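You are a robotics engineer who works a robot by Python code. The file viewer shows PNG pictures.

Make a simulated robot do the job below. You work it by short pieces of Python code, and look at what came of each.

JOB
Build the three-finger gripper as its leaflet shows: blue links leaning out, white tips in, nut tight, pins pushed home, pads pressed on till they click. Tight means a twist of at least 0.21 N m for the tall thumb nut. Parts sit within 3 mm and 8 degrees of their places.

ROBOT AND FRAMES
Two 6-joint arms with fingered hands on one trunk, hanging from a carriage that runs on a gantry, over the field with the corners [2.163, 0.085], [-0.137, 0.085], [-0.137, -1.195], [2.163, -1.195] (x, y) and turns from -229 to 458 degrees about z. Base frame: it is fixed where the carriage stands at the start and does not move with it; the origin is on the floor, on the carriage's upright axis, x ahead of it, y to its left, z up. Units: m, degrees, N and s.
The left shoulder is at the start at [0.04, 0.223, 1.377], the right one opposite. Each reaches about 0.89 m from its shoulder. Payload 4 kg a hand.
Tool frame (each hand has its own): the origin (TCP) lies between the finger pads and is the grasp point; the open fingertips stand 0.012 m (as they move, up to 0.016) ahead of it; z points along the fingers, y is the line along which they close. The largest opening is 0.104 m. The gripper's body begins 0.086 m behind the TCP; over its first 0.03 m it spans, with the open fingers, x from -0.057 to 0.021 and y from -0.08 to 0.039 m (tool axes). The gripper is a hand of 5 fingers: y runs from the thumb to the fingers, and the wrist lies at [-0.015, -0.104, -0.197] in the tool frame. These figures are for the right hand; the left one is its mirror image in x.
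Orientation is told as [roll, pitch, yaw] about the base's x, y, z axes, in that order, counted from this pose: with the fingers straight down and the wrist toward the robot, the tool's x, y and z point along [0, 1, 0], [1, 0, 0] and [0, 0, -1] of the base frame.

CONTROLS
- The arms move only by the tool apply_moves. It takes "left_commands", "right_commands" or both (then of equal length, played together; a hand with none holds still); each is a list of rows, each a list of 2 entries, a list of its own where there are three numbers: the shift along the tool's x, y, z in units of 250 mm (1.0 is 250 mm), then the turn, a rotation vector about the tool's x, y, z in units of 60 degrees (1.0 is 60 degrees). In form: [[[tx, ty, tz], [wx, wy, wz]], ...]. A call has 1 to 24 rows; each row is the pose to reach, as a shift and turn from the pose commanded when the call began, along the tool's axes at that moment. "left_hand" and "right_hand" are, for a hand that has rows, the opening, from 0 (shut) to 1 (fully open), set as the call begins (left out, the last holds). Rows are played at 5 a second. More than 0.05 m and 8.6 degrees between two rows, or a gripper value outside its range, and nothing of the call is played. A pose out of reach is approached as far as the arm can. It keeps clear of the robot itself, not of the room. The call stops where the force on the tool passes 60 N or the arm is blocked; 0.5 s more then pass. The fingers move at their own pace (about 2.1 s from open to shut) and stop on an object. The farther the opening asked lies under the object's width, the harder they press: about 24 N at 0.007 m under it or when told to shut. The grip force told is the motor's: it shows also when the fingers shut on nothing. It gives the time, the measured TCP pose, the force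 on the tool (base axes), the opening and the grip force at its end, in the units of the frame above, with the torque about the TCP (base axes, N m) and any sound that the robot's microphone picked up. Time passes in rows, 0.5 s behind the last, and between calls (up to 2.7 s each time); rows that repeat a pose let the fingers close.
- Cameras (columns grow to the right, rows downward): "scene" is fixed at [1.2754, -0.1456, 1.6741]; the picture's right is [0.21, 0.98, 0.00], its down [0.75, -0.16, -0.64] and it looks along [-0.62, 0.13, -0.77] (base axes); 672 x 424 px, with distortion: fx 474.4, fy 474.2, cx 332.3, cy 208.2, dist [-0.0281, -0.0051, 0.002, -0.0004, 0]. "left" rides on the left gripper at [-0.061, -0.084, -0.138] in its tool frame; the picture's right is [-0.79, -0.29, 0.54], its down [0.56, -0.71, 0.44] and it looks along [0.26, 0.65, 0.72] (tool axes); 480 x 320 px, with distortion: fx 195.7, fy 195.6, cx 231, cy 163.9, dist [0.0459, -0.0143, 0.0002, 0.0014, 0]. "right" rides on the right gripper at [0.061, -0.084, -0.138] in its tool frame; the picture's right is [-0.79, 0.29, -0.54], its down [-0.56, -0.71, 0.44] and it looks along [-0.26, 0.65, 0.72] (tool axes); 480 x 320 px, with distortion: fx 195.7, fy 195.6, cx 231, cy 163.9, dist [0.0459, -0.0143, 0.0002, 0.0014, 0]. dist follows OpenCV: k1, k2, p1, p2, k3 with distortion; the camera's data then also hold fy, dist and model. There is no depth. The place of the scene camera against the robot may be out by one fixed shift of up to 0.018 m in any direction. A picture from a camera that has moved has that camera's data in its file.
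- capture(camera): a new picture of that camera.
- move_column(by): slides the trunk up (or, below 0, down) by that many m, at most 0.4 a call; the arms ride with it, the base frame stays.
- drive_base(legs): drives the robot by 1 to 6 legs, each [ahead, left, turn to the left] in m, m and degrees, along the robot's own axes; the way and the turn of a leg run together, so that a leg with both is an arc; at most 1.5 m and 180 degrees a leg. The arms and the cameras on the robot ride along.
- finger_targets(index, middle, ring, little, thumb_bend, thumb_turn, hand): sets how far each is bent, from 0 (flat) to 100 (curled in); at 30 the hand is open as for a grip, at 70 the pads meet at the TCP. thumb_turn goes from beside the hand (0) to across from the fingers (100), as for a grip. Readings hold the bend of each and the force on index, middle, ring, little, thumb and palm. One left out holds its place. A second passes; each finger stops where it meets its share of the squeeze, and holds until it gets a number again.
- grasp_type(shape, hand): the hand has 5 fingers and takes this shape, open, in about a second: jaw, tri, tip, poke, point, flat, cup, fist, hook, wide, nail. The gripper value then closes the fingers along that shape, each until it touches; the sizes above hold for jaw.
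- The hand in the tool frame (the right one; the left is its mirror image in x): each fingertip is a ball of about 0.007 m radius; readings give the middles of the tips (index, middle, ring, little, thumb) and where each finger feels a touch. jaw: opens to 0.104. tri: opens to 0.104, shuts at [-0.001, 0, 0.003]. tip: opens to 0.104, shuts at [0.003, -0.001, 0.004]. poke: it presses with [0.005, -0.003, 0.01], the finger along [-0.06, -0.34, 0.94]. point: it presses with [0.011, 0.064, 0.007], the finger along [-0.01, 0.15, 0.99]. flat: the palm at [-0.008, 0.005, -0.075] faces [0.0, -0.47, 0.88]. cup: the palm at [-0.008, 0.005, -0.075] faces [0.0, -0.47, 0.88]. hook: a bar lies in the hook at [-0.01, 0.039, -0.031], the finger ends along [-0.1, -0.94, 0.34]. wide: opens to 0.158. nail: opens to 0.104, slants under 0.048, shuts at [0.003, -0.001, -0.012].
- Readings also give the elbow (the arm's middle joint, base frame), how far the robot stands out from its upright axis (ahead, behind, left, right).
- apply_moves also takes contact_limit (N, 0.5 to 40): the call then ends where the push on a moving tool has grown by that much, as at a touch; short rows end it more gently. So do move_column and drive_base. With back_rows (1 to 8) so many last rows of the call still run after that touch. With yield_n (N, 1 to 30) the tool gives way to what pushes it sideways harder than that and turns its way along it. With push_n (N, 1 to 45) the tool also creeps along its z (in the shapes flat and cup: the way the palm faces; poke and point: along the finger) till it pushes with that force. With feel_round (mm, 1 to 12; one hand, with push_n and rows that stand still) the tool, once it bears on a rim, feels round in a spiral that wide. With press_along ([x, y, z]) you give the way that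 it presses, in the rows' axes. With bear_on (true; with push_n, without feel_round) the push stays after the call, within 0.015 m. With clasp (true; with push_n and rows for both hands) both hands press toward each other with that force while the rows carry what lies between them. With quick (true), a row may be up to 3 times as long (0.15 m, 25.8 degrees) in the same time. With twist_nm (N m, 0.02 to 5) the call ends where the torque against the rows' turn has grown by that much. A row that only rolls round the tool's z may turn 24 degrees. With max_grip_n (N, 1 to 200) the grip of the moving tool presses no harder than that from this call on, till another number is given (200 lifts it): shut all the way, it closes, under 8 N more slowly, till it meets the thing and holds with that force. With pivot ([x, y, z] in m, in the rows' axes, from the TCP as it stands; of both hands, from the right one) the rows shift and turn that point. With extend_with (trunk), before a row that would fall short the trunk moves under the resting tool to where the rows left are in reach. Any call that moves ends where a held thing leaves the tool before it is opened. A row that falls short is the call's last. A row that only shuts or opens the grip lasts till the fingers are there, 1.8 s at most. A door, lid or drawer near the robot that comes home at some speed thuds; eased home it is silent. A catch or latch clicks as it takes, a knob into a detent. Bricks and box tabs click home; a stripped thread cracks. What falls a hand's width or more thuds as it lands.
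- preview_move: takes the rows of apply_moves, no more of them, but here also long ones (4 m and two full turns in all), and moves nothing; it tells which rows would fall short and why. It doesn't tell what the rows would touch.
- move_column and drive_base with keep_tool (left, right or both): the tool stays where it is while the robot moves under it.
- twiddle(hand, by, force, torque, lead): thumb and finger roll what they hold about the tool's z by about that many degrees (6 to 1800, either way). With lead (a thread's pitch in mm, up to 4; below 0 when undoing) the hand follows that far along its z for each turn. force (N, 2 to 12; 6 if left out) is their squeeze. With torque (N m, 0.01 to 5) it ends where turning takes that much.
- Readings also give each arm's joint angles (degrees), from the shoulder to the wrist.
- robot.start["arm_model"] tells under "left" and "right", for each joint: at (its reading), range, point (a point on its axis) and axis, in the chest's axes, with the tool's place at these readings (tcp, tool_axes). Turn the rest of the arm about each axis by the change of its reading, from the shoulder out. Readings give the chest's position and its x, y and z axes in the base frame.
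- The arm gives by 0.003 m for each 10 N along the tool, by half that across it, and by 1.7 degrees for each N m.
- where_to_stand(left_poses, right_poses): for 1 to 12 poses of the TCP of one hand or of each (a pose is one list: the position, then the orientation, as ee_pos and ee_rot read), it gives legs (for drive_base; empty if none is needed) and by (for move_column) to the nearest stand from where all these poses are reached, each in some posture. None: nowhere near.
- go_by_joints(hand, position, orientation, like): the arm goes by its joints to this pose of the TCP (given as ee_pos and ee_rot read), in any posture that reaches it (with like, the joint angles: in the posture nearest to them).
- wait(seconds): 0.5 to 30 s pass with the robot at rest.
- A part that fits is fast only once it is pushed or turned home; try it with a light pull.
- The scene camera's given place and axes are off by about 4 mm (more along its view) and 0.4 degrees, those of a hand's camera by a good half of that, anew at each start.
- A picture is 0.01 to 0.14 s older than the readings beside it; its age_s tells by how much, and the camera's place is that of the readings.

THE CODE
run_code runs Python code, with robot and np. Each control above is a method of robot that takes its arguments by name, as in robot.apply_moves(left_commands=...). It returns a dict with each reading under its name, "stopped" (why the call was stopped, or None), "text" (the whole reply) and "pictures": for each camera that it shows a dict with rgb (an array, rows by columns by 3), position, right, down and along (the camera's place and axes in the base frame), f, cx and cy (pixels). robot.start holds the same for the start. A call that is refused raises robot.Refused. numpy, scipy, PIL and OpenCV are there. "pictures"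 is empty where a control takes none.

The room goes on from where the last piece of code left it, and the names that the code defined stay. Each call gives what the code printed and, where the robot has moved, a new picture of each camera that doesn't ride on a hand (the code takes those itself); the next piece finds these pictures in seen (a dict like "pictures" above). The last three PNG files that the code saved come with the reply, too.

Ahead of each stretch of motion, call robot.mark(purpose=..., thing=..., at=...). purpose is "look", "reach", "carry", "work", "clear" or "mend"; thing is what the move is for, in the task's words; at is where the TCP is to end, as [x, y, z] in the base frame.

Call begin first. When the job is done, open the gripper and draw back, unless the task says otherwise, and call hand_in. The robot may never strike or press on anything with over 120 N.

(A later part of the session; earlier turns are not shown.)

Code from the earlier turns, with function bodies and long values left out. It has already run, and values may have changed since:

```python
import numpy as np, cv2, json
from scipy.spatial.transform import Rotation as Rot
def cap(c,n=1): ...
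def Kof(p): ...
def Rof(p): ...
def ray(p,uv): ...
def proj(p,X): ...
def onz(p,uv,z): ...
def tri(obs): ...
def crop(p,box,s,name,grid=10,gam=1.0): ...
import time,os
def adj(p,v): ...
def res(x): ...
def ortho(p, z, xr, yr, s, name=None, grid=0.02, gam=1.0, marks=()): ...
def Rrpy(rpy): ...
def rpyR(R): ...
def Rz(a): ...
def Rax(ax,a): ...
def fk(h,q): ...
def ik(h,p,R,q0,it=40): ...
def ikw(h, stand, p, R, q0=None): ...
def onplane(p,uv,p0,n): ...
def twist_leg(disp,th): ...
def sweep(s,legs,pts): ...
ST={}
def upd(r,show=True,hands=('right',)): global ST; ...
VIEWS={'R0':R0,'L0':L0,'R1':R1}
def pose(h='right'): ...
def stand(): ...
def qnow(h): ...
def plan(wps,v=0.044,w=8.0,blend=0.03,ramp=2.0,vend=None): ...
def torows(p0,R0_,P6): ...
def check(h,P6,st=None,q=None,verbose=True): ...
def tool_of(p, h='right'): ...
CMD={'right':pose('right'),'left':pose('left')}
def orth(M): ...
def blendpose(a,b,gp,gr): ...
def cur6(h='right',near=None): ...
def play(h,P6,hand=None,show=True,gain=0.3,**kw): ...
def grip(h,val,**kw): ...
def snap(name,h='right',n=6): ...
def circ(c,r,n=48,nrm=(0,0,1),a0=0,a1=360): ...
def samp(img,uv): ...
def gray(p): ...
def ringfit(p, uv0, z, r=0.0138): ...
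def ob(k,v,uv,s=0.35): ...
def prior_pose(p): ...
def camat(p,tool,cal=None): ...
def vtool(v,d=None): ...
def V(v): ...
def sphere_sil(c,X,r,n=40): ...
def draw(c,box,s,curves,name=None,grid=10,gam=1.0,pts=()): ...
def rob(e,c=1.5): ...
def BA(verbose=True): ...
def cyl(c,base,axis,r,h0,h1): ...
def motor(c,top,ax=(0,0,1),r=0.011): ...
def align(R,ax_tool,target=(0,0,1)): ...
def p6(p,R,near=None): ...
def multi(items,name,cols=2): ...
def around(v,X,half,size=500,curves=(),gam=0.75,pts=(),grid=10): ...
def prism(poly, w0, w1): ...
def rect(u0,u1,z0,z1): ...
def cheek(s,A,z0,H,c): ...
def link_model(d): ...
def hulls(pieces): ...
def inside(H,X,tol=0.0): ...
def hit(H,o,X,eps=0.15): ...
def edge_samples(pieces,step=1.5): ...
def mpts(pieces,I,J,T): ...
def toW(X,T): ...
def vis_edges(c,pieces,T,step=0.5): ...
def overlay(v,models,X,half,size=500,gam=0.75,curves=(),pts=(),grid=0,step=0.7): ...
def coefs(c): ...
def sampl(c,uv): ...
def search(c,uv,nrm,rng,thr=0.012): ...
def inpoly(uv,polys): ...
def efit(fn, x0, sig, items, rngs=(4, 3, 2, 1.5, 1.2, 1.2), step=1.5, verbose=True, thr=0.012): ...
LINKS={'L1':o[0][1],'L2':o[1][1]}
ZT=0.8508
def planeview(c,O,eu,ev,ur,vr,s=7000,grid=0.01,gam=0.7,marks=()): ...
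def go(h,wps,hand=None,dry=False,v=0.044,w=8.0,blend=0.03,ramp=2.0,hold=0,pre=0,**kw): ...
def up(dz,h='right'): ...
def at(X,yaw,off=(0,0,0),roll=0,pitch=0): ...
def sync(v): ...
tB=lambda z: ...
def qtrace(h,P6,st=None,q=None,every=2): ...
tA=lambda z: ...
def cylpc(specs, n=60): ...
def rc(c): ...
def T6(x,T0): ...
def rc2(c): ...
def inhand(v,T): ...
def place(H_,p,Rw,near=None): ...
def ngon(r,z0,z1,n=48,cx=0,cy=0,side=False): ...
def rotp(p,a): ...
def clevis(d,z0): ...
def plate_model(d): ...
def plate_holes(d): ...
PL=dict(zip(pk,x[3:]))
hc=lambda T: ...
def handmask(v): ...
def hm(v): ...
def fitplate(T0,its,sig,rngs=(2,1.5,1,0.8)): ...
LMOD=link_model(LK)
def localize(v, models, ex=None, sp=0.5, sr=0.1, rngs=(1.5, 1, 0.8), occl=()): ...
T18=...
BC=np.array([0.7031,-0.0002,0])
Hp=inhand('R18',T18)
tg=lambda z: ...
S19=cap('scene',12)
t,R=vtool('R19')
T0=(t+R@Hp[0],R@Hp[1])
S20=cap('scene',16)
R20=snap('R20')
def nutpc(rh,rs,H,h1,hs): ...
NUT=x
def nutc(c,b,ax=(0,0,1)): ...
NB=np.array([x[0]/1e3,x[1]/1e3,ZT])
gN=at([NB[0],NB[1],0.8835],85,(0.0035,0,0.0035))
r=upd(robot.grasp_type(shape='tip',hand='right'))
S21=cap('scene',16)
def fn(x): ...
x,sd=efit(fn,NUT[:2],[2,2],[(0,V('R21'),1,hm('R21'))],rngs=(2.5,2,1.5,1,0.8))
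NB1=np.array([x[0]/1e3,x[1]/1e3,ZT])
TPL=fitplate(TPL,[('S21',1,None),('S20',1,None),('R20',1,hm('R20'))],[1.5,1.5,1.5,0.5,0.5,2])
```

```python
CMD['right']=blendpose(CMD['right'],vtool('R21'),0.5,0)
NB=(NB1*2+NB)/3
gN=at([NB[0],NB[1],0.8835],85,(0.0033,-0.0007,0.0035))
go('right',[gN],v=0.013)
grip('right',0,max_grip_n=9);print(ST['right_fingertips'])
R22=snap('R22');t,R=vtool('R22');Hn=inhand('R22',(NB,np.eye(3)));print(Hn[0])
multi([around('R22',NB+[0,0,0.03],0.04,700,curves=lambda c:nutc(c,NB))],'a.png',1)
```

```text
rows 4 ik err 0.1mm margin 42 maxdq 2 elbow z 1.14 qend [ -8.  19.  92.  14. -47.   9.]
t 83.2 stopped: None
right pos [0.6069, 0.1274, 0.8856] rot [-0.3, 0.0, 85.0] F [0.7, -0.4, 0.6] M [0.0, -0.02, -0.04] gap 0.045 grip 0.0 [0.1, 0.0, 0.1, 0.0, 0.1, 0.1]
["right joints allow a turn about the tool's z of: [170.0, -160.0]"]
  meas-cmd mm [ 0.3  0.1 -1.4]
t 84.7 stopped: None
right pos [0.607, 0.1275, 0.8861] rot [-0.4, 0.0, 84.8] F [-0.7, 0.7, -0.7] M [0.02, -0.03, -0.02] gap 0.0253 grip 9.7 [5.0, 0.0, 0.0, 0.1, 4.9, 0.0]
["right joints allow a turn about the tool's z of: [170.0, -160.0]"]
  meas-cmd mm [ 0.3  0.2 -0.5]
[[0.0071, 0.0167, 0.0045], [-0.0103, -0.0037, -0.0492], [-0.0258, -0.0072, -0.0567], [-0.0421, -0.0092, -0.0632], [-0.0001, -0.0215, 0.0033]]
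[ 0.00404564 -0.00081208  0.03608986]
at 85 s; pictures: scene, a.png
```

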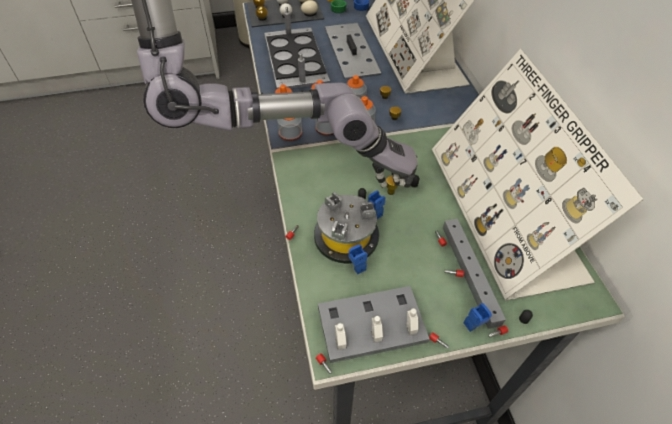

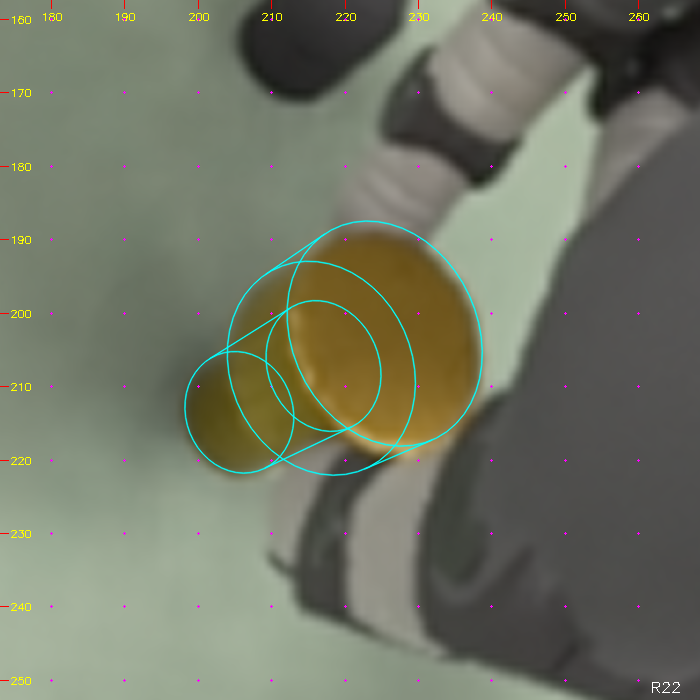

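```python
ST0=np.array([0.7032,-0.0003,0])
Hn=(np.array([0.0037,-0.002,0.036]),Hn[1])
robot.mark(purpose='carry',thing='thumb nut',at=[0.707,0.001,0.96])
tg=lambda z:at(ST0+[0,0,z],85,Hn[0])
go('right',[up(0.108),tg(0.958),tg(0.934)],v=0.03,blend=0.02);print(ST['right_fingertips'])
R23=snap('R23');S23=cap('scene',16);VIEWS['S23']=S23
PMOD=plate_model(PL);PH=plate_holes(PL)
t,R=vtool('R23');T0=(t+R@Hn[0],np.eye(3))
NOCC=[ngon(14,23.6,39,16),ngon(8.4,0,24,12)]
localize('R23',[(PMOD,TPL),(PH,TPL),(LMOD,LINKS['L2'])],occl=[(NOCC,T0)])
t,R=vtool('R23');T0=(t+R@Hn[0],np.eye(3))
npc=nutpc(*NUT[2:6],NUT[5]*0.6)
multi([overlay('R23',[(PMOD,TPL)],T0[0],0.05,750,curves=lambda c:nutc(c,T0[0])),around('S23',T0[0]+[0,0,0.01],0.05,750,curves=lambda c:nutc(c,T0[0]))],'a.png')
```

```text
rows 11 ik err 4.0mm margin 8 maxdq 46 elbow z 1.14 qend [-51.  65. 108.   1. -22.  69.]
Traceback (most recent call last):
  File "code48", line 6, in <module>
    go('right',[up(0.108),tg(0.958),tg(0.934)],v=0.03,blend=0.02);print(ST['right_fingertips'])
    ~~^^^^^^^^^^^^^^^^^^^^^^^^^^^^^^^^^^^^^^^^^^^^^^^^^^^^^^^^^^^
  File "code24", line 13, in go
    assert me<0.002,'ik'
           ^^^^^^^^
AssertionError: ik
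at 85 s; pictures: none, as the robot has not moved
```

```python
# analytic-free fast reach table: quality of right-arm pose in chest frame
def qual(h,st,x,q0=None):
    q,e,m,pts=ikw(h,st,x[:3],Rrpy(x[3:]),q0)
    if e>1e-3: return -e*1000,q,pts
    return min(m,-q[4]-15,(q[2]-25)*0.7),q,pts
t0=time.time()
def fn(x): return [(LMOD,(np.array([x[0]/1e3,x[1]/1e3,ZT]),Rz(x[2])))]
print(onz(V('S0'),(468,325),ZT))
multi([around(v,(0.95,0.18,0.885),0.055,480) for v in('S0','L0','R20','R18','R21','R23')],'a.png',3) if 'R23' in VIEWS else multi([around(v,(0.95,0.18,0.885),0.055,480) for v in('S0','L0','R20','R18','R9','R10')],'a.png',3)
for st in [(0.40,-0.33,90,1.52),(0.40,-0.33,90,1.47),(0.42,-0.38,90,1.52),(0.35,-0.36,90,1.52),(0.35,-0.30,80,1.52)]:
    print(st)
    for nm,p in(('base',(0.703,0,0.97)),('L1',(0.79,0,0.915)),('L2',(0.668,0.07,0.915)),('L3',(0.95,0.18,0.915))):
        print('  ',nm,[int(qual('right',st,np.r_[p,0,0,y])[0]) for y in range(-30,231,20)])
print(time.time()-t0)
```

```text
[0.94809752 0.17454276 0.8508    ]
(0.4, -0.33, 90, 1.52)
   base [10, 10, 10, 12, 16, 22, 28, 27, 29, 33, 33, 17, 2, -56]
   L1 [18, 24, 25, 28, 32, 25, 22, 24, 32, 46, 37, 22, 10, 2]
   L2 [11, 9, 9, 10, 13, 17, 22, 28, 34, 37, 31, 19, 10, 4]
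   L3 [-40, -5, 4, 13, 17, 18, 15, -4, -49, -80, -123, -143, -144, -123]
(0.4, -0.33, 90, 1.47)
   base [3, 8, 8, 10, 14, 21, 19, 18, 20, 24, 29, 15, -6, -101]
   L1 [10, 21, 25, 29, 34, 33, 27, 26, 31, 42, 38, 21, 6, -29]
   L2 [9, 8, 7, 8, 11, 15, 22, 29, 36, 38, 26, 13, 2, -35]
   L3 [-6, 8, 18, 24, 27, 28, 26, 18, -7, -56, -92, -110, -104, -113]
(0.42, -0.38, 90, 1.52)
   base [10, 9, 8, 10, 13, 18, 25, 32, 34, 39, 27, 13, 1, -49]
   L1 [19, 21, 22, 24, 28, 29, 27, 30, 39, 42, 33, 20, 10, 4]
   L2 [10, 9, 8, 9, 11, 15, 19, 25, 30, 32, 31, 21, 14, 8]
   L3 [-65, -38, -10, -2, 5, 7, -2, -27, -65, -109, -130, -162, -166, -164]
(0.35, -0.36, 90, 1.52)
   base [9, 19, 19, 22, 26, 33, 33, 33, 36, 41, 32, 17, 3, -42]
   L1 [20, 30, 32, 35, 33, 24, 21, 24, 35, 37, 31, 20, 11, 6]
   L2 [17, 16, 16, 18, 20, 25, 30, 35, 40, 39, 31, 20, 13, 10]
   L3 [-79, -53, -32, -9, -2, -8, -29, -53, -115, -154, -170, -192, -200, -185]
(0.35, -0.3, 80, 1.52)
   base [11, 10, 10, 13, 17, 24, 30, 31, 34, 37, 22, 8, -23, -77]
   L1 [23, 23, 25, 28, 31, 26, 27, 32, 44, 39, 27, 15, 7, 2]
   L2 [8, 8, 8, 10, 12, 16, 22, 28, 32, 34, 25, 15, 8, 5]
   L3 [-57, -36, -7, -1, 4, 4, -16, -41, -80, -122, -140, -156, -164, -159]
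5.023449659347534
at 85 s; pictures: a.png
```

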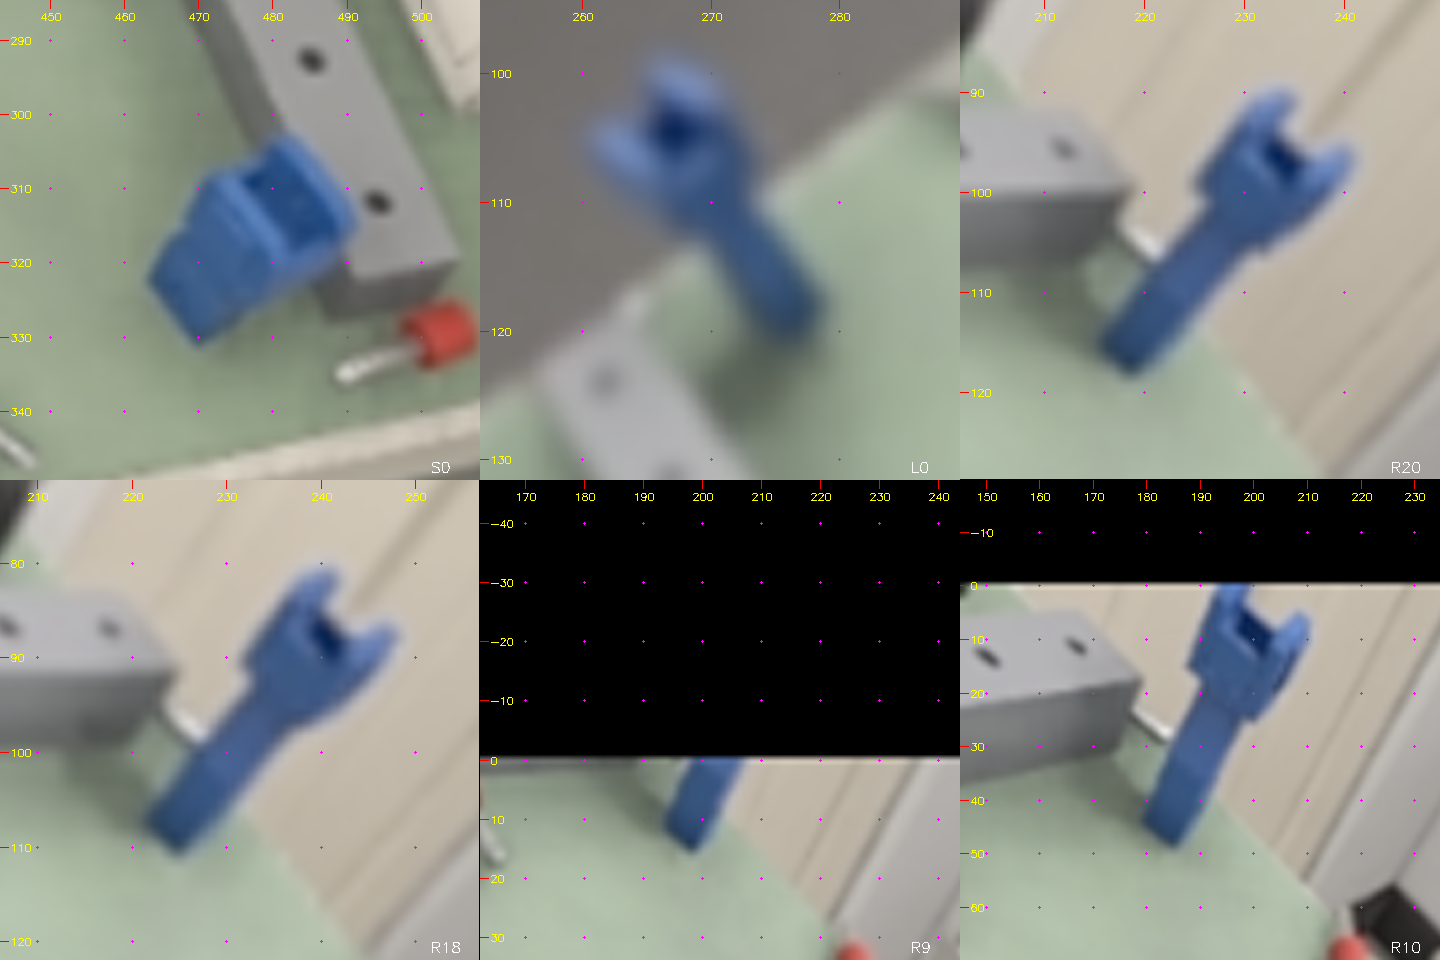

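```python
def chestT(): return np.array(ST['chest position'],float),Rz(stand()[2])
def ride(T0):
    T1=chestT();dR=T1[1]@T0[1].T
    for h in CMD: CMD[h]=(T1[0]+dR@(CMD[h][0]-T0[0]),dR@CMD[h][1])
def drive_to(x,y,hd,hands=('right',),**kw):
    s=stand();dth=(hd-s[2]+180)%360-180;d=Rz(-s[2])@[x-s[0],y-s[1],0];T0=chestT()
    r=upd(robot.drive_base(legs=[twist_leg(d[:2],dth)],**kw),True,hands)
    keep={h:CMD[h] for h in CMD if kw.get('keep_tool') in(h,'both')}
    ride(T0)
    for h in keep: CMD[h]=(pose(h)[0],keep[h][1])
    print('stand',np.round(stand(),4),[((pose(h)[0]-CMD[h][0])*1000).round(1) for h in hands]);return r
def column(by,hands=('right',),**kw):
    T0=chestT();r=upd(robot.move_column(by=by,**kw),True,hands)
    keep={h:CMD[h] for h in CMD if kw.get('keep_tool') in(h,'both')}
    ride(T0)
    for h in keep: CMD[h]=(pose(h)[0],keep[h][1])
    print('stand',np.round(stand(),4),[((pose(h)[0]-CMD[h][0])*1000).round(1) for h in hands]);return r
CMD['left']=(pose('left')[0],Rrpy([0,0,stand()[2]]))
a=up(0.06);b=up(0.105);b[:2]+=[-0.01,-0.05]
go('right',[a,b],v=0.03,blend=0.03,show=False)
drive_to(0.385,-0.33,90.5)
tg=lambda z:at(ST0+[0,0,z],85,Hn[0])
go('right',[tg(0.956),tg(0.934)],v=0.03,blend=0.015);print(ST['right_fingertips'])
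R23=snap('R23');S23=cap('scene',16);VIEWS['S23']=S23
PMOD=plate_model(PL);PH=plate_holes(PL)
t,R=vtool('R23');T0=(t+R@Hn[0],np.eye(3))
NOCC=[ngon(14,23.6,39,16),ngon(8.4,0,24,12)]
localize('R23',[(PMOD,TPL),(PH,TPL),(LMOD,LINKS['L2'])],occl=[(NOCC,T0)])
t,R=vtool('R23');T0=(t+R@Hn[0],np.eye(3))
npc=nutpc(*NUT[2:6],NUT[5]*0.6)
multi([overlay('R23',[(PMOD,TPL)],T0[0],0.05,750,curves=lambda c:nutc(c,T0[0])),around('S23',T0[0]+[0,0,0.01],0.05,750,curves=lambda c:nutc(c,T0[0]))],'a.png')
```

```text
rows 6 ik err 0.0mm margin 25 maxdq 6 elbow z 1.14 qend [-21.  30. 119.  14. -60.  23.]
t 88.0 stopped: None
right pos [0.7699, 0.0566, 0.9929] rot [-0.4, 0.0, 84.8] F [-1.2, 0.2, -0.9] M [-0.02, 0.05, -0.03] gap 0.0244 grip 8.8 [7.8, 0.1, 0.1, 0.1, 7.8, 0.0]
stand [ 0.3839 -0.3278 90.4412  1.4658] [array([ 1. , -1.8,  1.6])]
rows 5 ik err 0.0mm margin 17 maxdq 6 elbow z 1.16 qend [-29.  14. 125.   3. -59.  16.]
t 89.4 stopped: None
right pos [0.709, -0.0014, 0.9699] rot [-0.5, 0.0, 84.8] F [-0.7, 0.3, -0.8] M [-0.02, -0.01, -0.01] gap 0.0244 grip 9.5 [7.8, 0.0, 0.1, 0.0, 7.9, 0.0]
["right joints allow a turn about the tool's z of: [120.0, -120.0]"]
  meas-cmd mm [ 1.9 -2.8 -0.1]
[[0.0071, 0.0167, 0.0045], [-0.0092, -0.0024, -0.0591], [-0.0273, -0.005, -0.0654], [-0.0431, -0.0083, -0.0705], [0.0001, -0.02, 0.0035]]
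n/med [(561, 0.23), (42, 0.26), (254, 0.29)]
R23 tool shift mm/deg [ 0.65 -0.36  0.47 -0.01 -0.03 -0.04] sd [0.13 0.15 0.3  0.09 0.09 0.08]
at 89 s; pictures: scene, a.png
```

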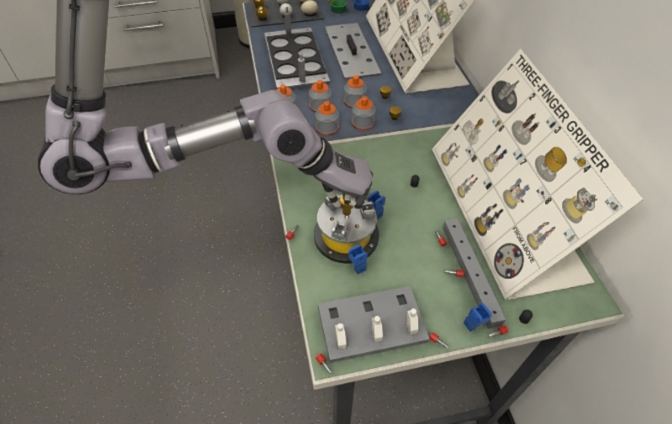

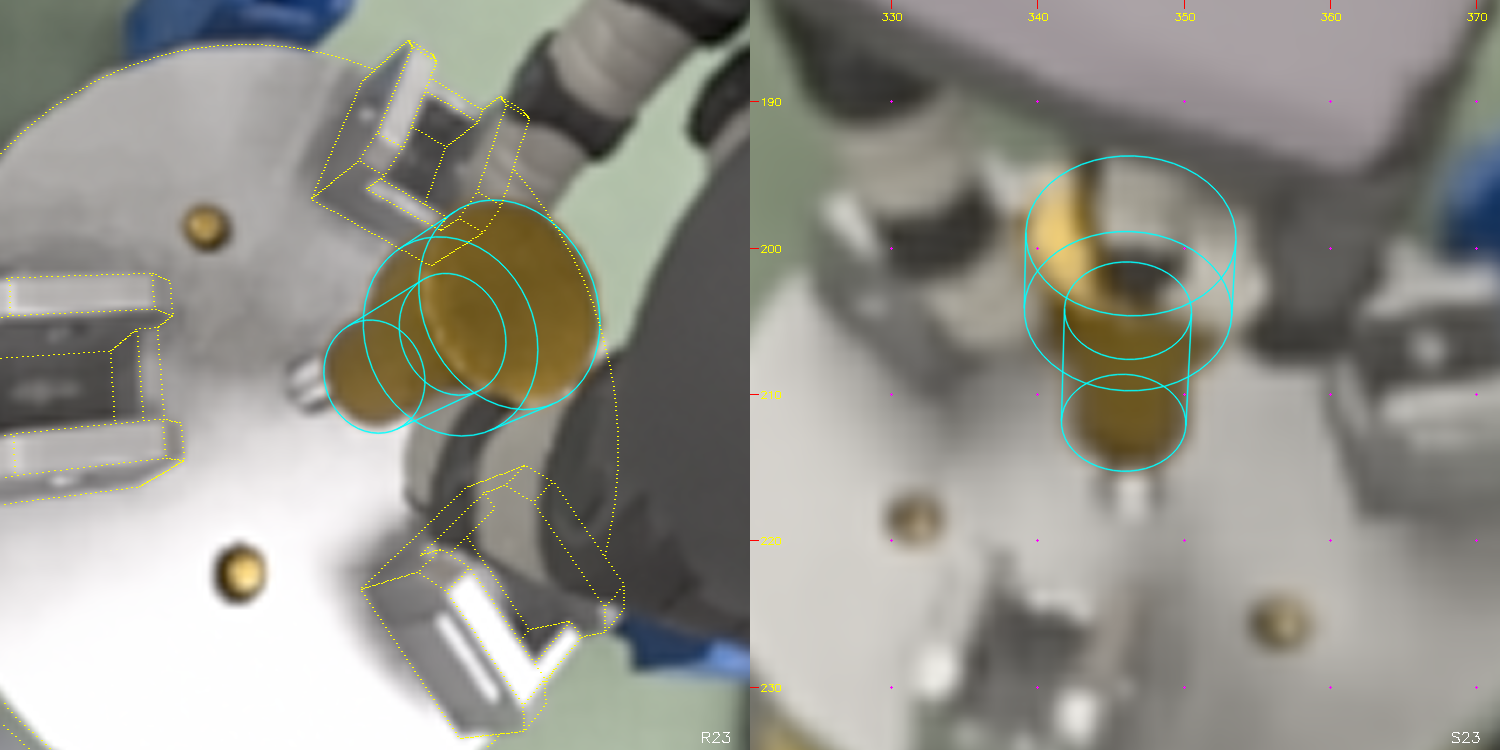

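```python
x,sd=efit(lambda x:[(npc,T6(x,T0))],np.zeros(6),[1.5,1.5,1,3,3,0.01],[(0,V('R23'),1,hm('R23')),(0,V('S23'),1,[[(325,185),(365,185),(365,207),(352,206),(344,204),(341,207),(325,207)]])],rngs=(1.5,1,0.8));print(x.round(2),sd.round(2))
Tn=T6(x,T0);Hn=inhand('R23',Tn);print(Hn[0],Tn[0])
sync('R23')
R=CMD['right'][1];c=cur6()
tg=lambda z:np.r_[ST0+[0,0,z]-vtool('R23')[1]@Hn[0],c[3:]]
print(c,tg(0.931))
r=go('right',[tg(0.931)],v=0.004,ramp=0)
R24=snap('R24');S24=cap('scene',16);VIEWS['S24']=S24
t,R=vtool('R24');T0=(t+R@Hn[0],R@Hn[1])
localize('R24',[(PMOD,TPL),(PH,TPL),(LMOD,LINKS['L2'])],occl=[(NOCC,T0)])
t,R=vtool('R24');T0=(t+R@Hn[0],R@Hn[1]);print(T0[0])
multi([overlay('R24',[(PMOD,TPL)],T0[0],0.035,600,curves=lambda c:nutc(c,T0[0],T0[1][:,2])),around('S24',T0[0]+[0,0,0.01],0.035,600,curves=lambda c:nutc(c,T0[0],T0[1][:,2]))],'a.png')
```

```text
n/med [(71, 0.08), (63, 0.07)]
[-0.22  0.6  -0.24 -0.23  0.65  0.  ] [0.23 0.23 0.4  0.53 0.46 0.01]
[ 0.00397773 -0.00142645  0.03624213] [ 0.70553566 -0.00220384  0.93403578]
[ 7.09344644e-01 -1.10434778e-03  9.70307423e-01  0.00000000e+00
  0.00000000e+00  8.50000000e+01] [7.07008984e-01 7.99491028e-04 9.67271640e-01 0.00000000e+00
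 0.00000000e+00 8.50000000e+01]
rows 2 ik err 0.0mm margin 19 maxdq 1 elbow z 1.16 qend [-29.  13. 124.   3. -59.  15.]
t 90.1 stopped: None
right pos [0.7047, 0.0011, 0.9678] rot [-0.4, 0.0, 84.8] F [-0.1, 0.9, -0.9] M [-0.01, 0.02, 0.03] gap 0.0244 grip 9.3 [8.3, 0.1, 0.1, 0.0, 8.3, 0.0]
["right joints allow a turn about the tool's z of: [120.0, -120.0]"]
  meas-cmd mm [-2.3  0.3  0.5]
n/med [(553, 0.22), (41, 0.31), (255, 0.32)]
R24 tool shift mm/deg [ 0.67  0.15  0.39  0.   -0.03 -0.05] sd [0.13 0.13 0.29 0.09 0.1  0.08]
[7.02404960e-01 3.01187771e-04 9.31392144e-01]
at 90 s; pictures: scene, a.png
```

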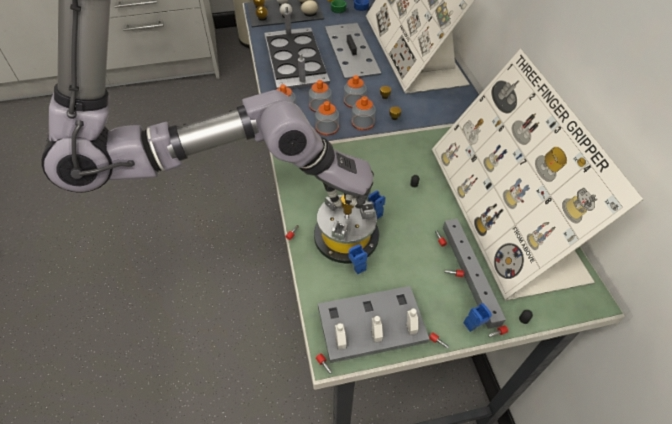

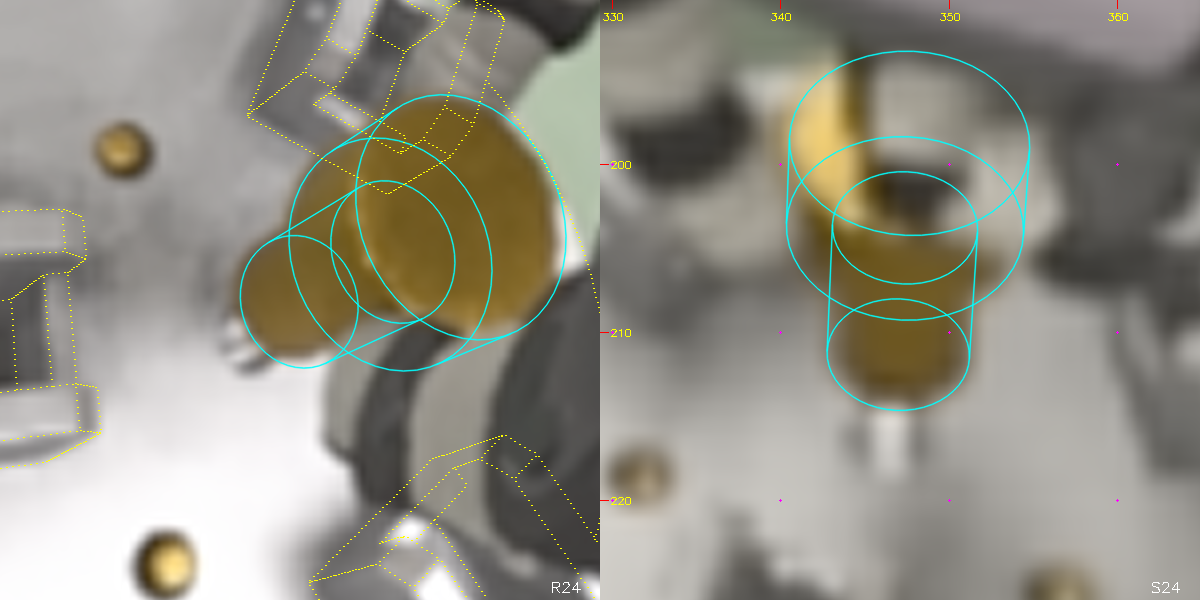

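```python
print(R23['tips'][[0,4]],R24['tips'][[0,4]])
def shift(a,b,box):
    x0,y0,x1,y1=box;A=a['rgb'].mean(2)[y0:y1,x0:x1].astype(np.float32);B=b['rgb'].mean(2)[y0:y1,x0:x1].astype(np.float32)
    w=np.eye(2,3,dtype=np.float32);cc,w=cv2.findTransformECC(A,B,w,cv2.MOTION_TRANSLATION);return w[:,2].round(2),round(cc,3)
print('palm',shift(R23,R24,(280,150,330,220)),'wrist',shift(R23,R24,(405,210,460,260)),'thumb',shift(R23,R24,(212,222,235,245)))
x,sd=efit(lambda x:[(npc,T6(x,T0))],np.zeros(6),[1.5,1.5,1,3,3,0.01],[(0,V('R24'),1,hm('R24')),(0,V('S24'),1,[[(325,185),(365,185),(365,207),(352,206),(344,204),(341,207),(325,207)]])],rngs=(1.5,1,0.8));print(x.round(2),sd.round(2))
Tn=T6(x,T0);Hn=inhand('R24',Tn);print(Hn[0],Tn[0])
```

```text
[[ 0.0071  0.0167  0.0045]
 [ 0.0001 -0.02    0.0035]] [[ 0.0071  0.0167  0.0045]
 [ 0.0015 -0.0202  0.0028]]
palm (array([0.13, 0.01], dtype=float32), 0.997) wrist (array([-0.01,  0.  ], dtype=float32), 1.0) thumb (array([-1.09, -1.28], dtype=float32), 0.908)
n/med [(70, 0.08), (57, 0.08)]
[-0.87  0.48 -0.63  0.44  0.55 -0.  ] [0.22 0.25 0.41 0.58 0.43 0.01]
[ 0.00489056 -0.00102629  0.03686857] [7.01536974e-01 7.81349929e-04 9.30758223e-01]
at 90 s; pictures: none, as the robot has not moved
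```

```python
c=cur6();d=(ST0-Tn[0])[:2]*0.9
a=c.copy();a[:2]+=d;a[2]-=0.002;b=a.copy();b[2]-=0.016
r=go('right',[a,b],v=0.0025,ramp=0,blend=0.0005,contact_limit=2.5)
R25=snap('R25');S25=cap('scene',16);VIEWS['S25']=S25
def heldnut(v,sv,ex):
    global Hn
    t,R=vtool(v);T0=(t+R@Hn[0],R@Hn[1])
    localize(v,[(PMOD,TPL),(PH,TPL),(LMOD,LINKS['L2'])],occl=[(NOCC,T0)])
    t,R=vtool(v);T0=(t+R@Hn[0],R@Hn[1])
    x,sd=efit(lambda x:[(npc,T6(x,T0))],np.zeros(6),[1.5,1.5,1,3,3,0.01],[(0,V(v),1,hm(v)),(0,V(sv),1,ex)],rngs=(2,1.5,1,0.8));print(x.round(2),sd.round(2))
    Tn=T6(x,T0);Hn=inhand(v,Tn);print('in hand',Hn[0],'foot',Tn[0],'axis',Tn[1][:,2].round(3))
    multi([overlay(v,[(PMOD,TPL)],Tn[0],0.035,600,curves=lambda c:nutc(c,Tn[0],Tn[1][:,2])),around(sv,Tn[0]+[0,0,0.01],0.035,600,curves=lambda c:nutc(c,Tn[0],Tn[1][:,2]))],'a.png');return Tn
Tn=heldnut('R25','S25',[[(325,185),(365,185),(365,209),(352,208),(344,206),(341,209),(325,209)]])
```

```text
rows 8 ik err 0.1mm margin 20 maxdq 1 elbow z 1.16 qend [-29.  13. 121.   2. -56.  15.]
t 91.8 stopped: stopped in row 6 (right hand): the force on the tool changed by as much as was asked; the commanded pose now lies on the row's line, as far along as the tool got
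right pos [0.7057, 0.0008, 0.9581] rot [-0.4, 0.0, 84.8] F [-1.3, 0.3, -1.6] M [-0.04, -0.01, 0.02] gap 0.024 grip 8.7 [8.3, 0.0, 0.0, 0.1, 8.3, 0.0]
["right joints allow a turn about the tool's z of: [120.0, -120.0]", "stopped in row 6 (right hand): the force on the tool changed by as much as was asked; the commanded pose now lies on the row's line, as far along as the tool got"]
n/med [(536, 0.23), (31, 0.32), (257, 0.36)]
R25 tool shift mm/deg [ 0.54 -0.47  0.3  -0.01 -0.03 -0.06] sd [0.12 0.13 0.28 0.09 0.1  0.08]
n/med [(76, 0.09), (68, 0.16)]
[ 0.87 -0.19 -0.36 -0.91 -0.94  0.  ] [0.23 0.25 0.4  0.55 0.42 0.01]
in hand [ 0.00401098 -0.00113997  0.03723741] foot [ 7.02806727e-01 -9.39133720e-05  9.21342501e-01] axis [0.005 0.013 1.   ]
at 92 s; pictures: scene, a.png
```

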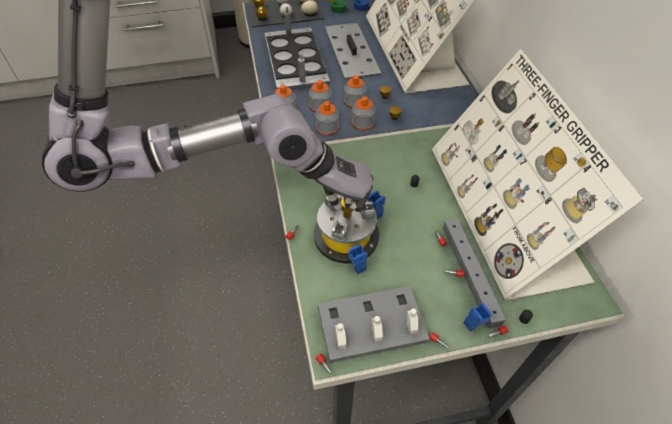

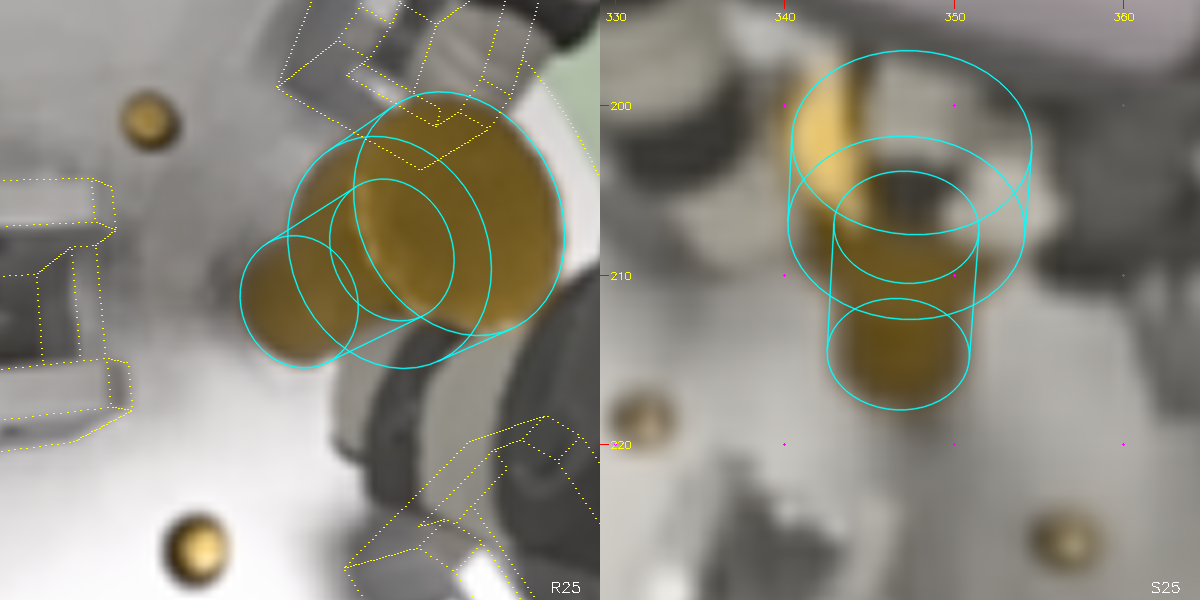

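```python
robot.mark(purpose='work',thing='thumb nut',at=[0.706,0.001,0.953])
r=upd(robot.twiddle(hand='right',by=1080,force=6,torque=0.27,lead=2.0));print(ST['right_fingertips'])
CMD['right']=(pose()[0],Rrpy([0,0,pose()[1] is None or ST['right_ee_rot'][2]+0.2]))
R26=snap('R26');S26=cap('scene',16);VIEWS['S26']=S26
t,R=vtool('R26');Hn=inhand('R26',(ST0+[0,0,0.917],np.eye(3)))
Tn=heldnut('R26','S26',[[(325,185),(365,185),(365,211),(352,210),(344,208),(341,211),(325,211)]])
```

```text
t 159.8 stopped: None
right pos [0.7032, 0.0, 0.9557] rot [1.3, 0.0, 108.4] F [0.3, 0.3, 0.1] M [-0.01, 0.06, 0.0] gap 0.0335 grip 0.0 [0.1, 0.1, 0.0, 0.1, 0.0, 0.1]
['fingers rolled: 516.0', 'strokes: 10']
[[0.0075, 0.0243, 0.0038], [-0.0096, -0.004, -0.0473], [-0.0258, -0.0071, -0.0563], [-0.0416, -0.0099, -0.0615], [-0.0006, -0.025, 0.0025]]
n/med [(510, 0.2), (32, 0.26), (179, 0.21)]
R26 tool shift mm/deg [-0.07 -0.43  0.04 -0.03 -0.   -0.04] sd [0.11 0.14 0.26 0.09 0.1  0.08]
n/med [(76, 0.12), (61, 0.22)]
[-0.04  1.09  1.28 -0.74 -0.13 -0.  ] [0.23 0.34 0.57 0.42 0.46 0.01]
in hand [-0.00097357  0.00021586  0.03695761] foot [7.03095170e-01 3.34075240e-04 9.18323118e-01] axis [-0.002  0.013  1.   ]
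at 160 s; pictures: scene, a.png
```

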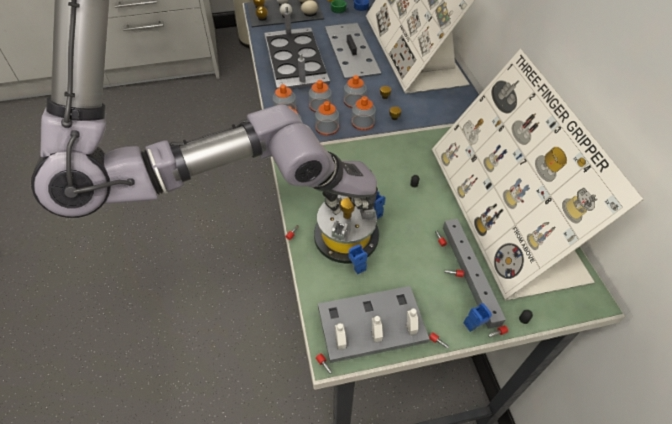

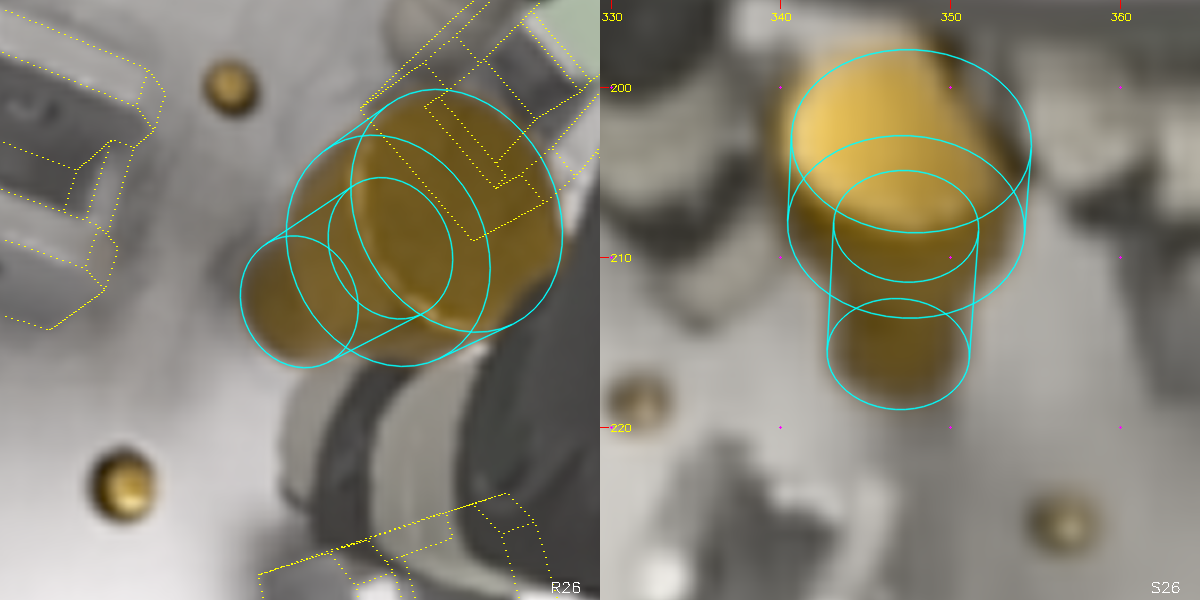

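```python
r=upd(robot.twiddle(hand='right',by=720,force=6,torque=0.27,lead=2.0));print(ST['right_fingertips'])
print({k:v for k,v in r.items() if not k.startswith(('left_','right_')) and k not in('text','pictures')})
CMD['right']=pose()
R27=snap('R27');S27=cap('scene',16);VIEWS['S27']=S27
t,R=vtool('R27');Hn=inhand('R27',(ST0+[0,0,0.916],np.eye(3)))
Tn=heldnut('R27','S27',[[(325,185),(365,185),(365,211),(352,210),(344,208),(341,211),(325,211)]])
```

```text
t 220.8 stopped: None
right pos [0.7013, 0.001, 0.9522] rot [2.4, -0.6, 108.2] F [0.5, -0.4, -0.5] M [-0.03, 0.03, 0.01] gap 0.0324 grip 0.0 [0.0, 0.1, 0.1, 0.0, 0.1, 0.1]
['fingers rolled: 720.0', 'strokes: 7']
[[0.0066, 0.0212, 0.0034], [-0.0096, -0.004, -0.0473], [-0.0264, -0.0072, -0.0553], [-0.0416, -0.0099, -0.0615], [0.0002, -0.0231, 0.0036]]
{'stopped': None, 'time': 220.8, 'trunk travel left (down, up)': [-0.64, 0.16], 'robot x, y, heading': [0.3833, -0.3276, 90.2], 'stands out': [0.639, 0.151, 0.329, 0.445], 'chest position': [0.3849, -0.3294, 1.4659], 'chest axes': [[-0.0077, 1.0, 0.0], [-1.0, -0.0077, 0.0], [0.0, 0.0, 1.0]], 'fingers rolled': 720.0, 'strokes': 7}
n/med [(505, 0.21), (32, 0.3), (173, 0.33)]
R27 tool shift mm/deg [ 0.83 -0.22  0.2  -0.02 -0.02 -0.04] sd [0.11 0.13 0.25 0.09 0.1  0.08]
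n/med [(66, 0.08), (66, 0.12)]
[-0.98  0.56  0.14 -0.82 -0.39  0.  ] [0.23 0.33 0.47 0.48 0.49 0.01]
in hand [-0.00196177 -0.00102633  0.03591391] foot [7.03067979e-01 2.72092577e-05 9.16343821e-01] axis [-0.007  0.015  1.   ]
at 221 s; pictures: scene, a.png
```

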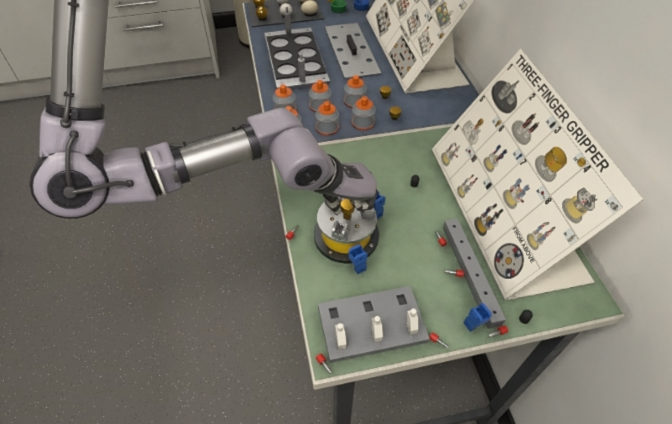

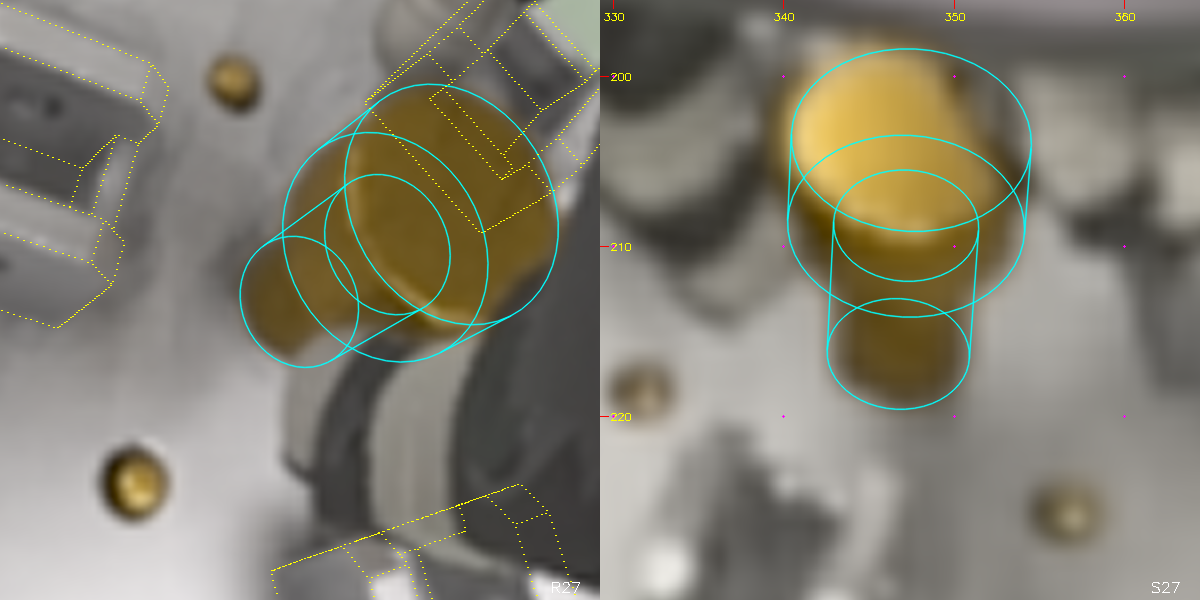

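```python
CMD['right']=vtool('R27')
NH=np.array([0.7032,-0.0001,0.9485]);off=(0.0033,-0.0005,0.0035)
go('right',[at(NH,108,off)],v=0.004,w=2,ramp=0)
grip('right',0,max_grip_n=200);print(ST['right_fingertips'])
P6=np.array([at(NH,108-4*i,off) for i in range(1,25)]);check('right',P6)
r=play('right',P6,twist_nm=0.27);print(ST['right_fingertips'])
r=upd(robot.wait(seconds=0.5))
```

```text
rows 2 ik err 0.1mm margin 22 maxdq 2 elbow z 1.18 qend [-29.  25. 122.  25. -54.  -6.]
t 221.7 stopped: None
right pos [0.7046, 0.002, 0.9511] rot [0.3, 0.2, 107.7] F [-0.4, 0.6, -0.1] M [-0.03, 0.02, 0.01] gap 0.0324 grip 0.0 [0.1, 0.0, 0.0, 0.1, 0.0, 0.0]
["right joints allow a turn about the tool's z of: [140.0, -100.0]"]
  meas-cmd mm [-1.6  0.6 -0.9]
t 223.0 stopped: None
right pos [0.7044, 0.0017, 0.951] rot [0.4, 0.2, 107.7] F [-2.3, -2.3, -0.8] M [-0.01, 0.05, -0.02] gap 0.0221 grip 23.9 [22.3, 0.1, 0.0, 0.0, 23.3, 0.1]
["right joints allow a turn about the tool's z of: [140.0, -100.0]"]
  meas-cmd mm [-1.3  0.1 -0.7]
[[0.0072, 0.0174, 0.0037], [-0.0104, -0.0034, -0.0519], [-0.0262, -0.0071, -0.0597], [-0.0425, -0.0097, -0.0653], [-0.0028, -0.0176, 0.0019]]
rows 24 ik err 0.0mm margin 13 maxdq 4 elbow z 1.13 qend [-15. -10. 107. -46. -83.  77.]
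t 228.2 stopped: None
right pos [0.7025, -0.0034, 0.9506] rot [0.1, 0.2, 11.7] F [-2.1, 2.0, -0.3] M [0.04, -0.03, 0.03] gap 0.0211 grip 24.0 [21.2, 0.0, 0.0, 0.0, 23.3, 0.0]
["right joints allow a turn about the tool's z of: [50.0, -200.0]"]
  meas-cmd mm [-1.9 -0.2 -1.4]
[[0.0075, 0.0169, 0.0034], [-0.0099, -0.0025, -0.0584], [-0.0265, -0.0041, -0.0659], [-0.042, -0.0074, -0.0711], [0.0, -0.0177, 0.003]]
t 228.7 stopped: None
right pos [0.7025, -0.0035, 0.9506] rot [0.1, 0.2, 11.7] F [-1.6, 0.7, 0.3] M [-0.01, 0.0, 0.05] gap 0.0211 grip 24.2 [21.2, 0.0, 0.0, 0.0, 23.1, 0.1]
at 229 s; pictures: scene
```

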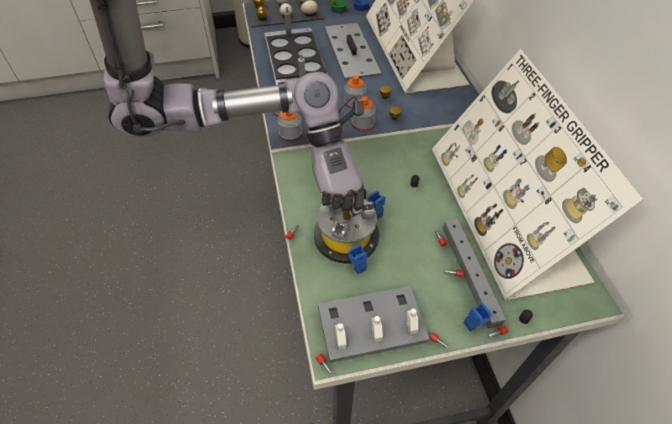

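```python
def stroke(y1,y2,w=6.0,lim=0.27):
    y0=cur6(near=60)[5]
    grip('right',0.35,show=False)
    n=int(np.ceil((y1-y0)/8.2));P6=np.array([at(NH,y,off) for y in np.linspace(y0,y1,n+1)[1:]]);check('right',P6);play('right',P6,show=False)
    grip('right',0)
    n=int(np.ceil((y1-y2)/w));P6=np.array([at(NH,y,off) for y in np.linspace(y1,y2,n+1)[1:]]);check('right',P6)
    return play('right',P6,twist_nm=lim)
NH[2]=0.9485
r=stroke(170,10,w=6.7)
r=upd(robot.wait(seconds=0.5));print(ST['right_fingertips'])
S28=cap('scene',16);VIEWS['S28']=S28
multi([crop(VIEWS[v],(335,195,360,225),14,None,gam=0.7) for v in('S25','S26','S27','S28')],'a.png',4)
```

```text
rows 20 ik err 0.0mm margin 13 maxdq 9 elbow z 1.13 qend [-13.  36. 111.  69. -80. -69.]
t 236.5 stopped: None
right pos [0.7033, 0.0006, 0.9509] rot [0.3, -0.5, 169.7] F [0.3, -3.6, -0.5] M [0.03, -0.02, -0.03] gap 0.0222 grip 24.0 [22.5, 0.0, 0.0, 0.0, 22.0, 0.1]
["right joints allow a turn about the tool's z of: [200.0, -40.0]"]
  meas-cmd mm [ 0.3 -2.2 -1.1]
rows 24 ik err 0.0mm margin 12 maxdq 7 elbow z 1.13 qend [-14. -11. 107. -46. -84.  79.]
t 240.2 stopped: stopped in row 14 (right hand): the torque grew by the amount asked; the commanded pose is now the measured one
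right pos [0.7049, 0.0001, 0.9514] rot [0.4, -0.1, 83.9] F [-2.4, -1.4, -0.9] M [-0.02, 0.0, 0.2] gap 0.0208 grip 24.3 [24.6, 0.0, 0.0, 0.0, 23.5, 0.0]
["right joints allow a turn about the tool's z of: [120.0, -130.0]", 'stopped in row 14 (right hand): the torque grew by the amount asked; the commanded pose is now the measured one']
t 240.7 stopped: None
right pos [0.705, 0.0002, 0.9514] rot [0.4, -0.1, 83.8] F [-3.5, -1.6, -0.5] M [-0.03, 0.0, 0.24] gap 0.0208 grip 23.8 [24.7, 0.0, 0.0, 0.0, 23.5, 0.0]
[[0.0071, 0.0166, 0.0043], [-0.0104, -0.0021, -0.0587], [-0.027, -0.0041, -0.0661], [-0.043, -0.007, -0.0713], [-0.0021, -0.0188, 0.0017]]
at 241 s; pictures: scene, a.png
```

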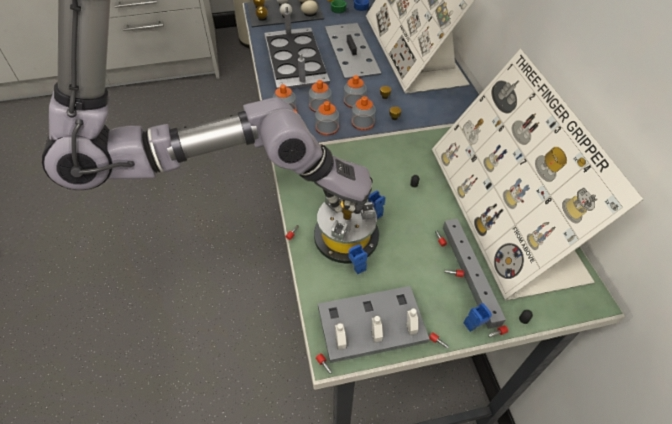

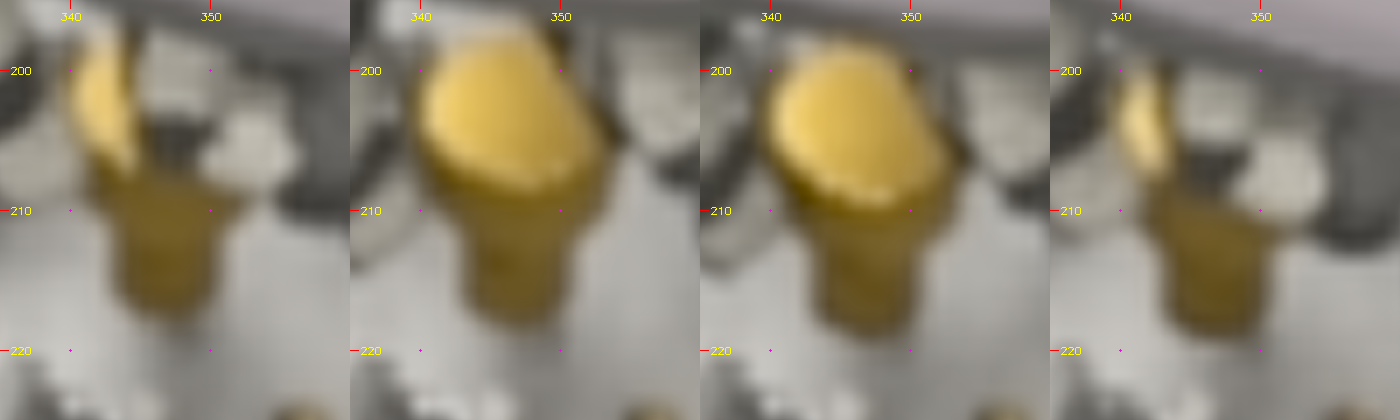

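```python
c=cur6(near=84);P6=np.array([c+[0,0,0,0,0,-1.2*i] for i in range(1,11)])
r=play('right',P6,twist_nm=0.08)
r=upd(robot.wait(seconds=1.0));print(ST['right_fingertips'])
```

```text
t 241.7 stopped: stopped in row 3 (right hand): the torque grew by the amount asked; the commanded pose is now the measured one
right pos [0.705, 0.0, 0.9514] rot [0.4, -0.3, 82.7] F [-2.4, -1.0, 0.2] M [-0.01, 0.0, 0.31] gap 0.0209 grip 23.4 [25.3, 0.1, 0.0, 0.1, 22.7, 0.0]
["right joints allow a turn about the tool's z of: [120.0, -130.0]", 'stopped in row 3 (right hand): the torque grew by the amount asked; the commanded pose is now the measured one']
t 242.7 stopped: None
right pos [0.705, 0.0, 0.9514] rot [0.4, -0.3, 82.7] F [-3.0, -0.8, -0.7] M [-0.05, 0.04, 0.31] gap 0.0209 grip 23.6 [25.4, 0.0, 0.0, 0.0, 22.7, 0.0]
[[0.0071, 0.0166, 0.0043], [-0.0104, -0.0021, -0.0587], [-0.027, -0.0041, -0.0661], [-0.043, -0.007, -0.0713], [-0.0009, -0.0187, 0.0037]]
at 243 s; pictures: scene
```

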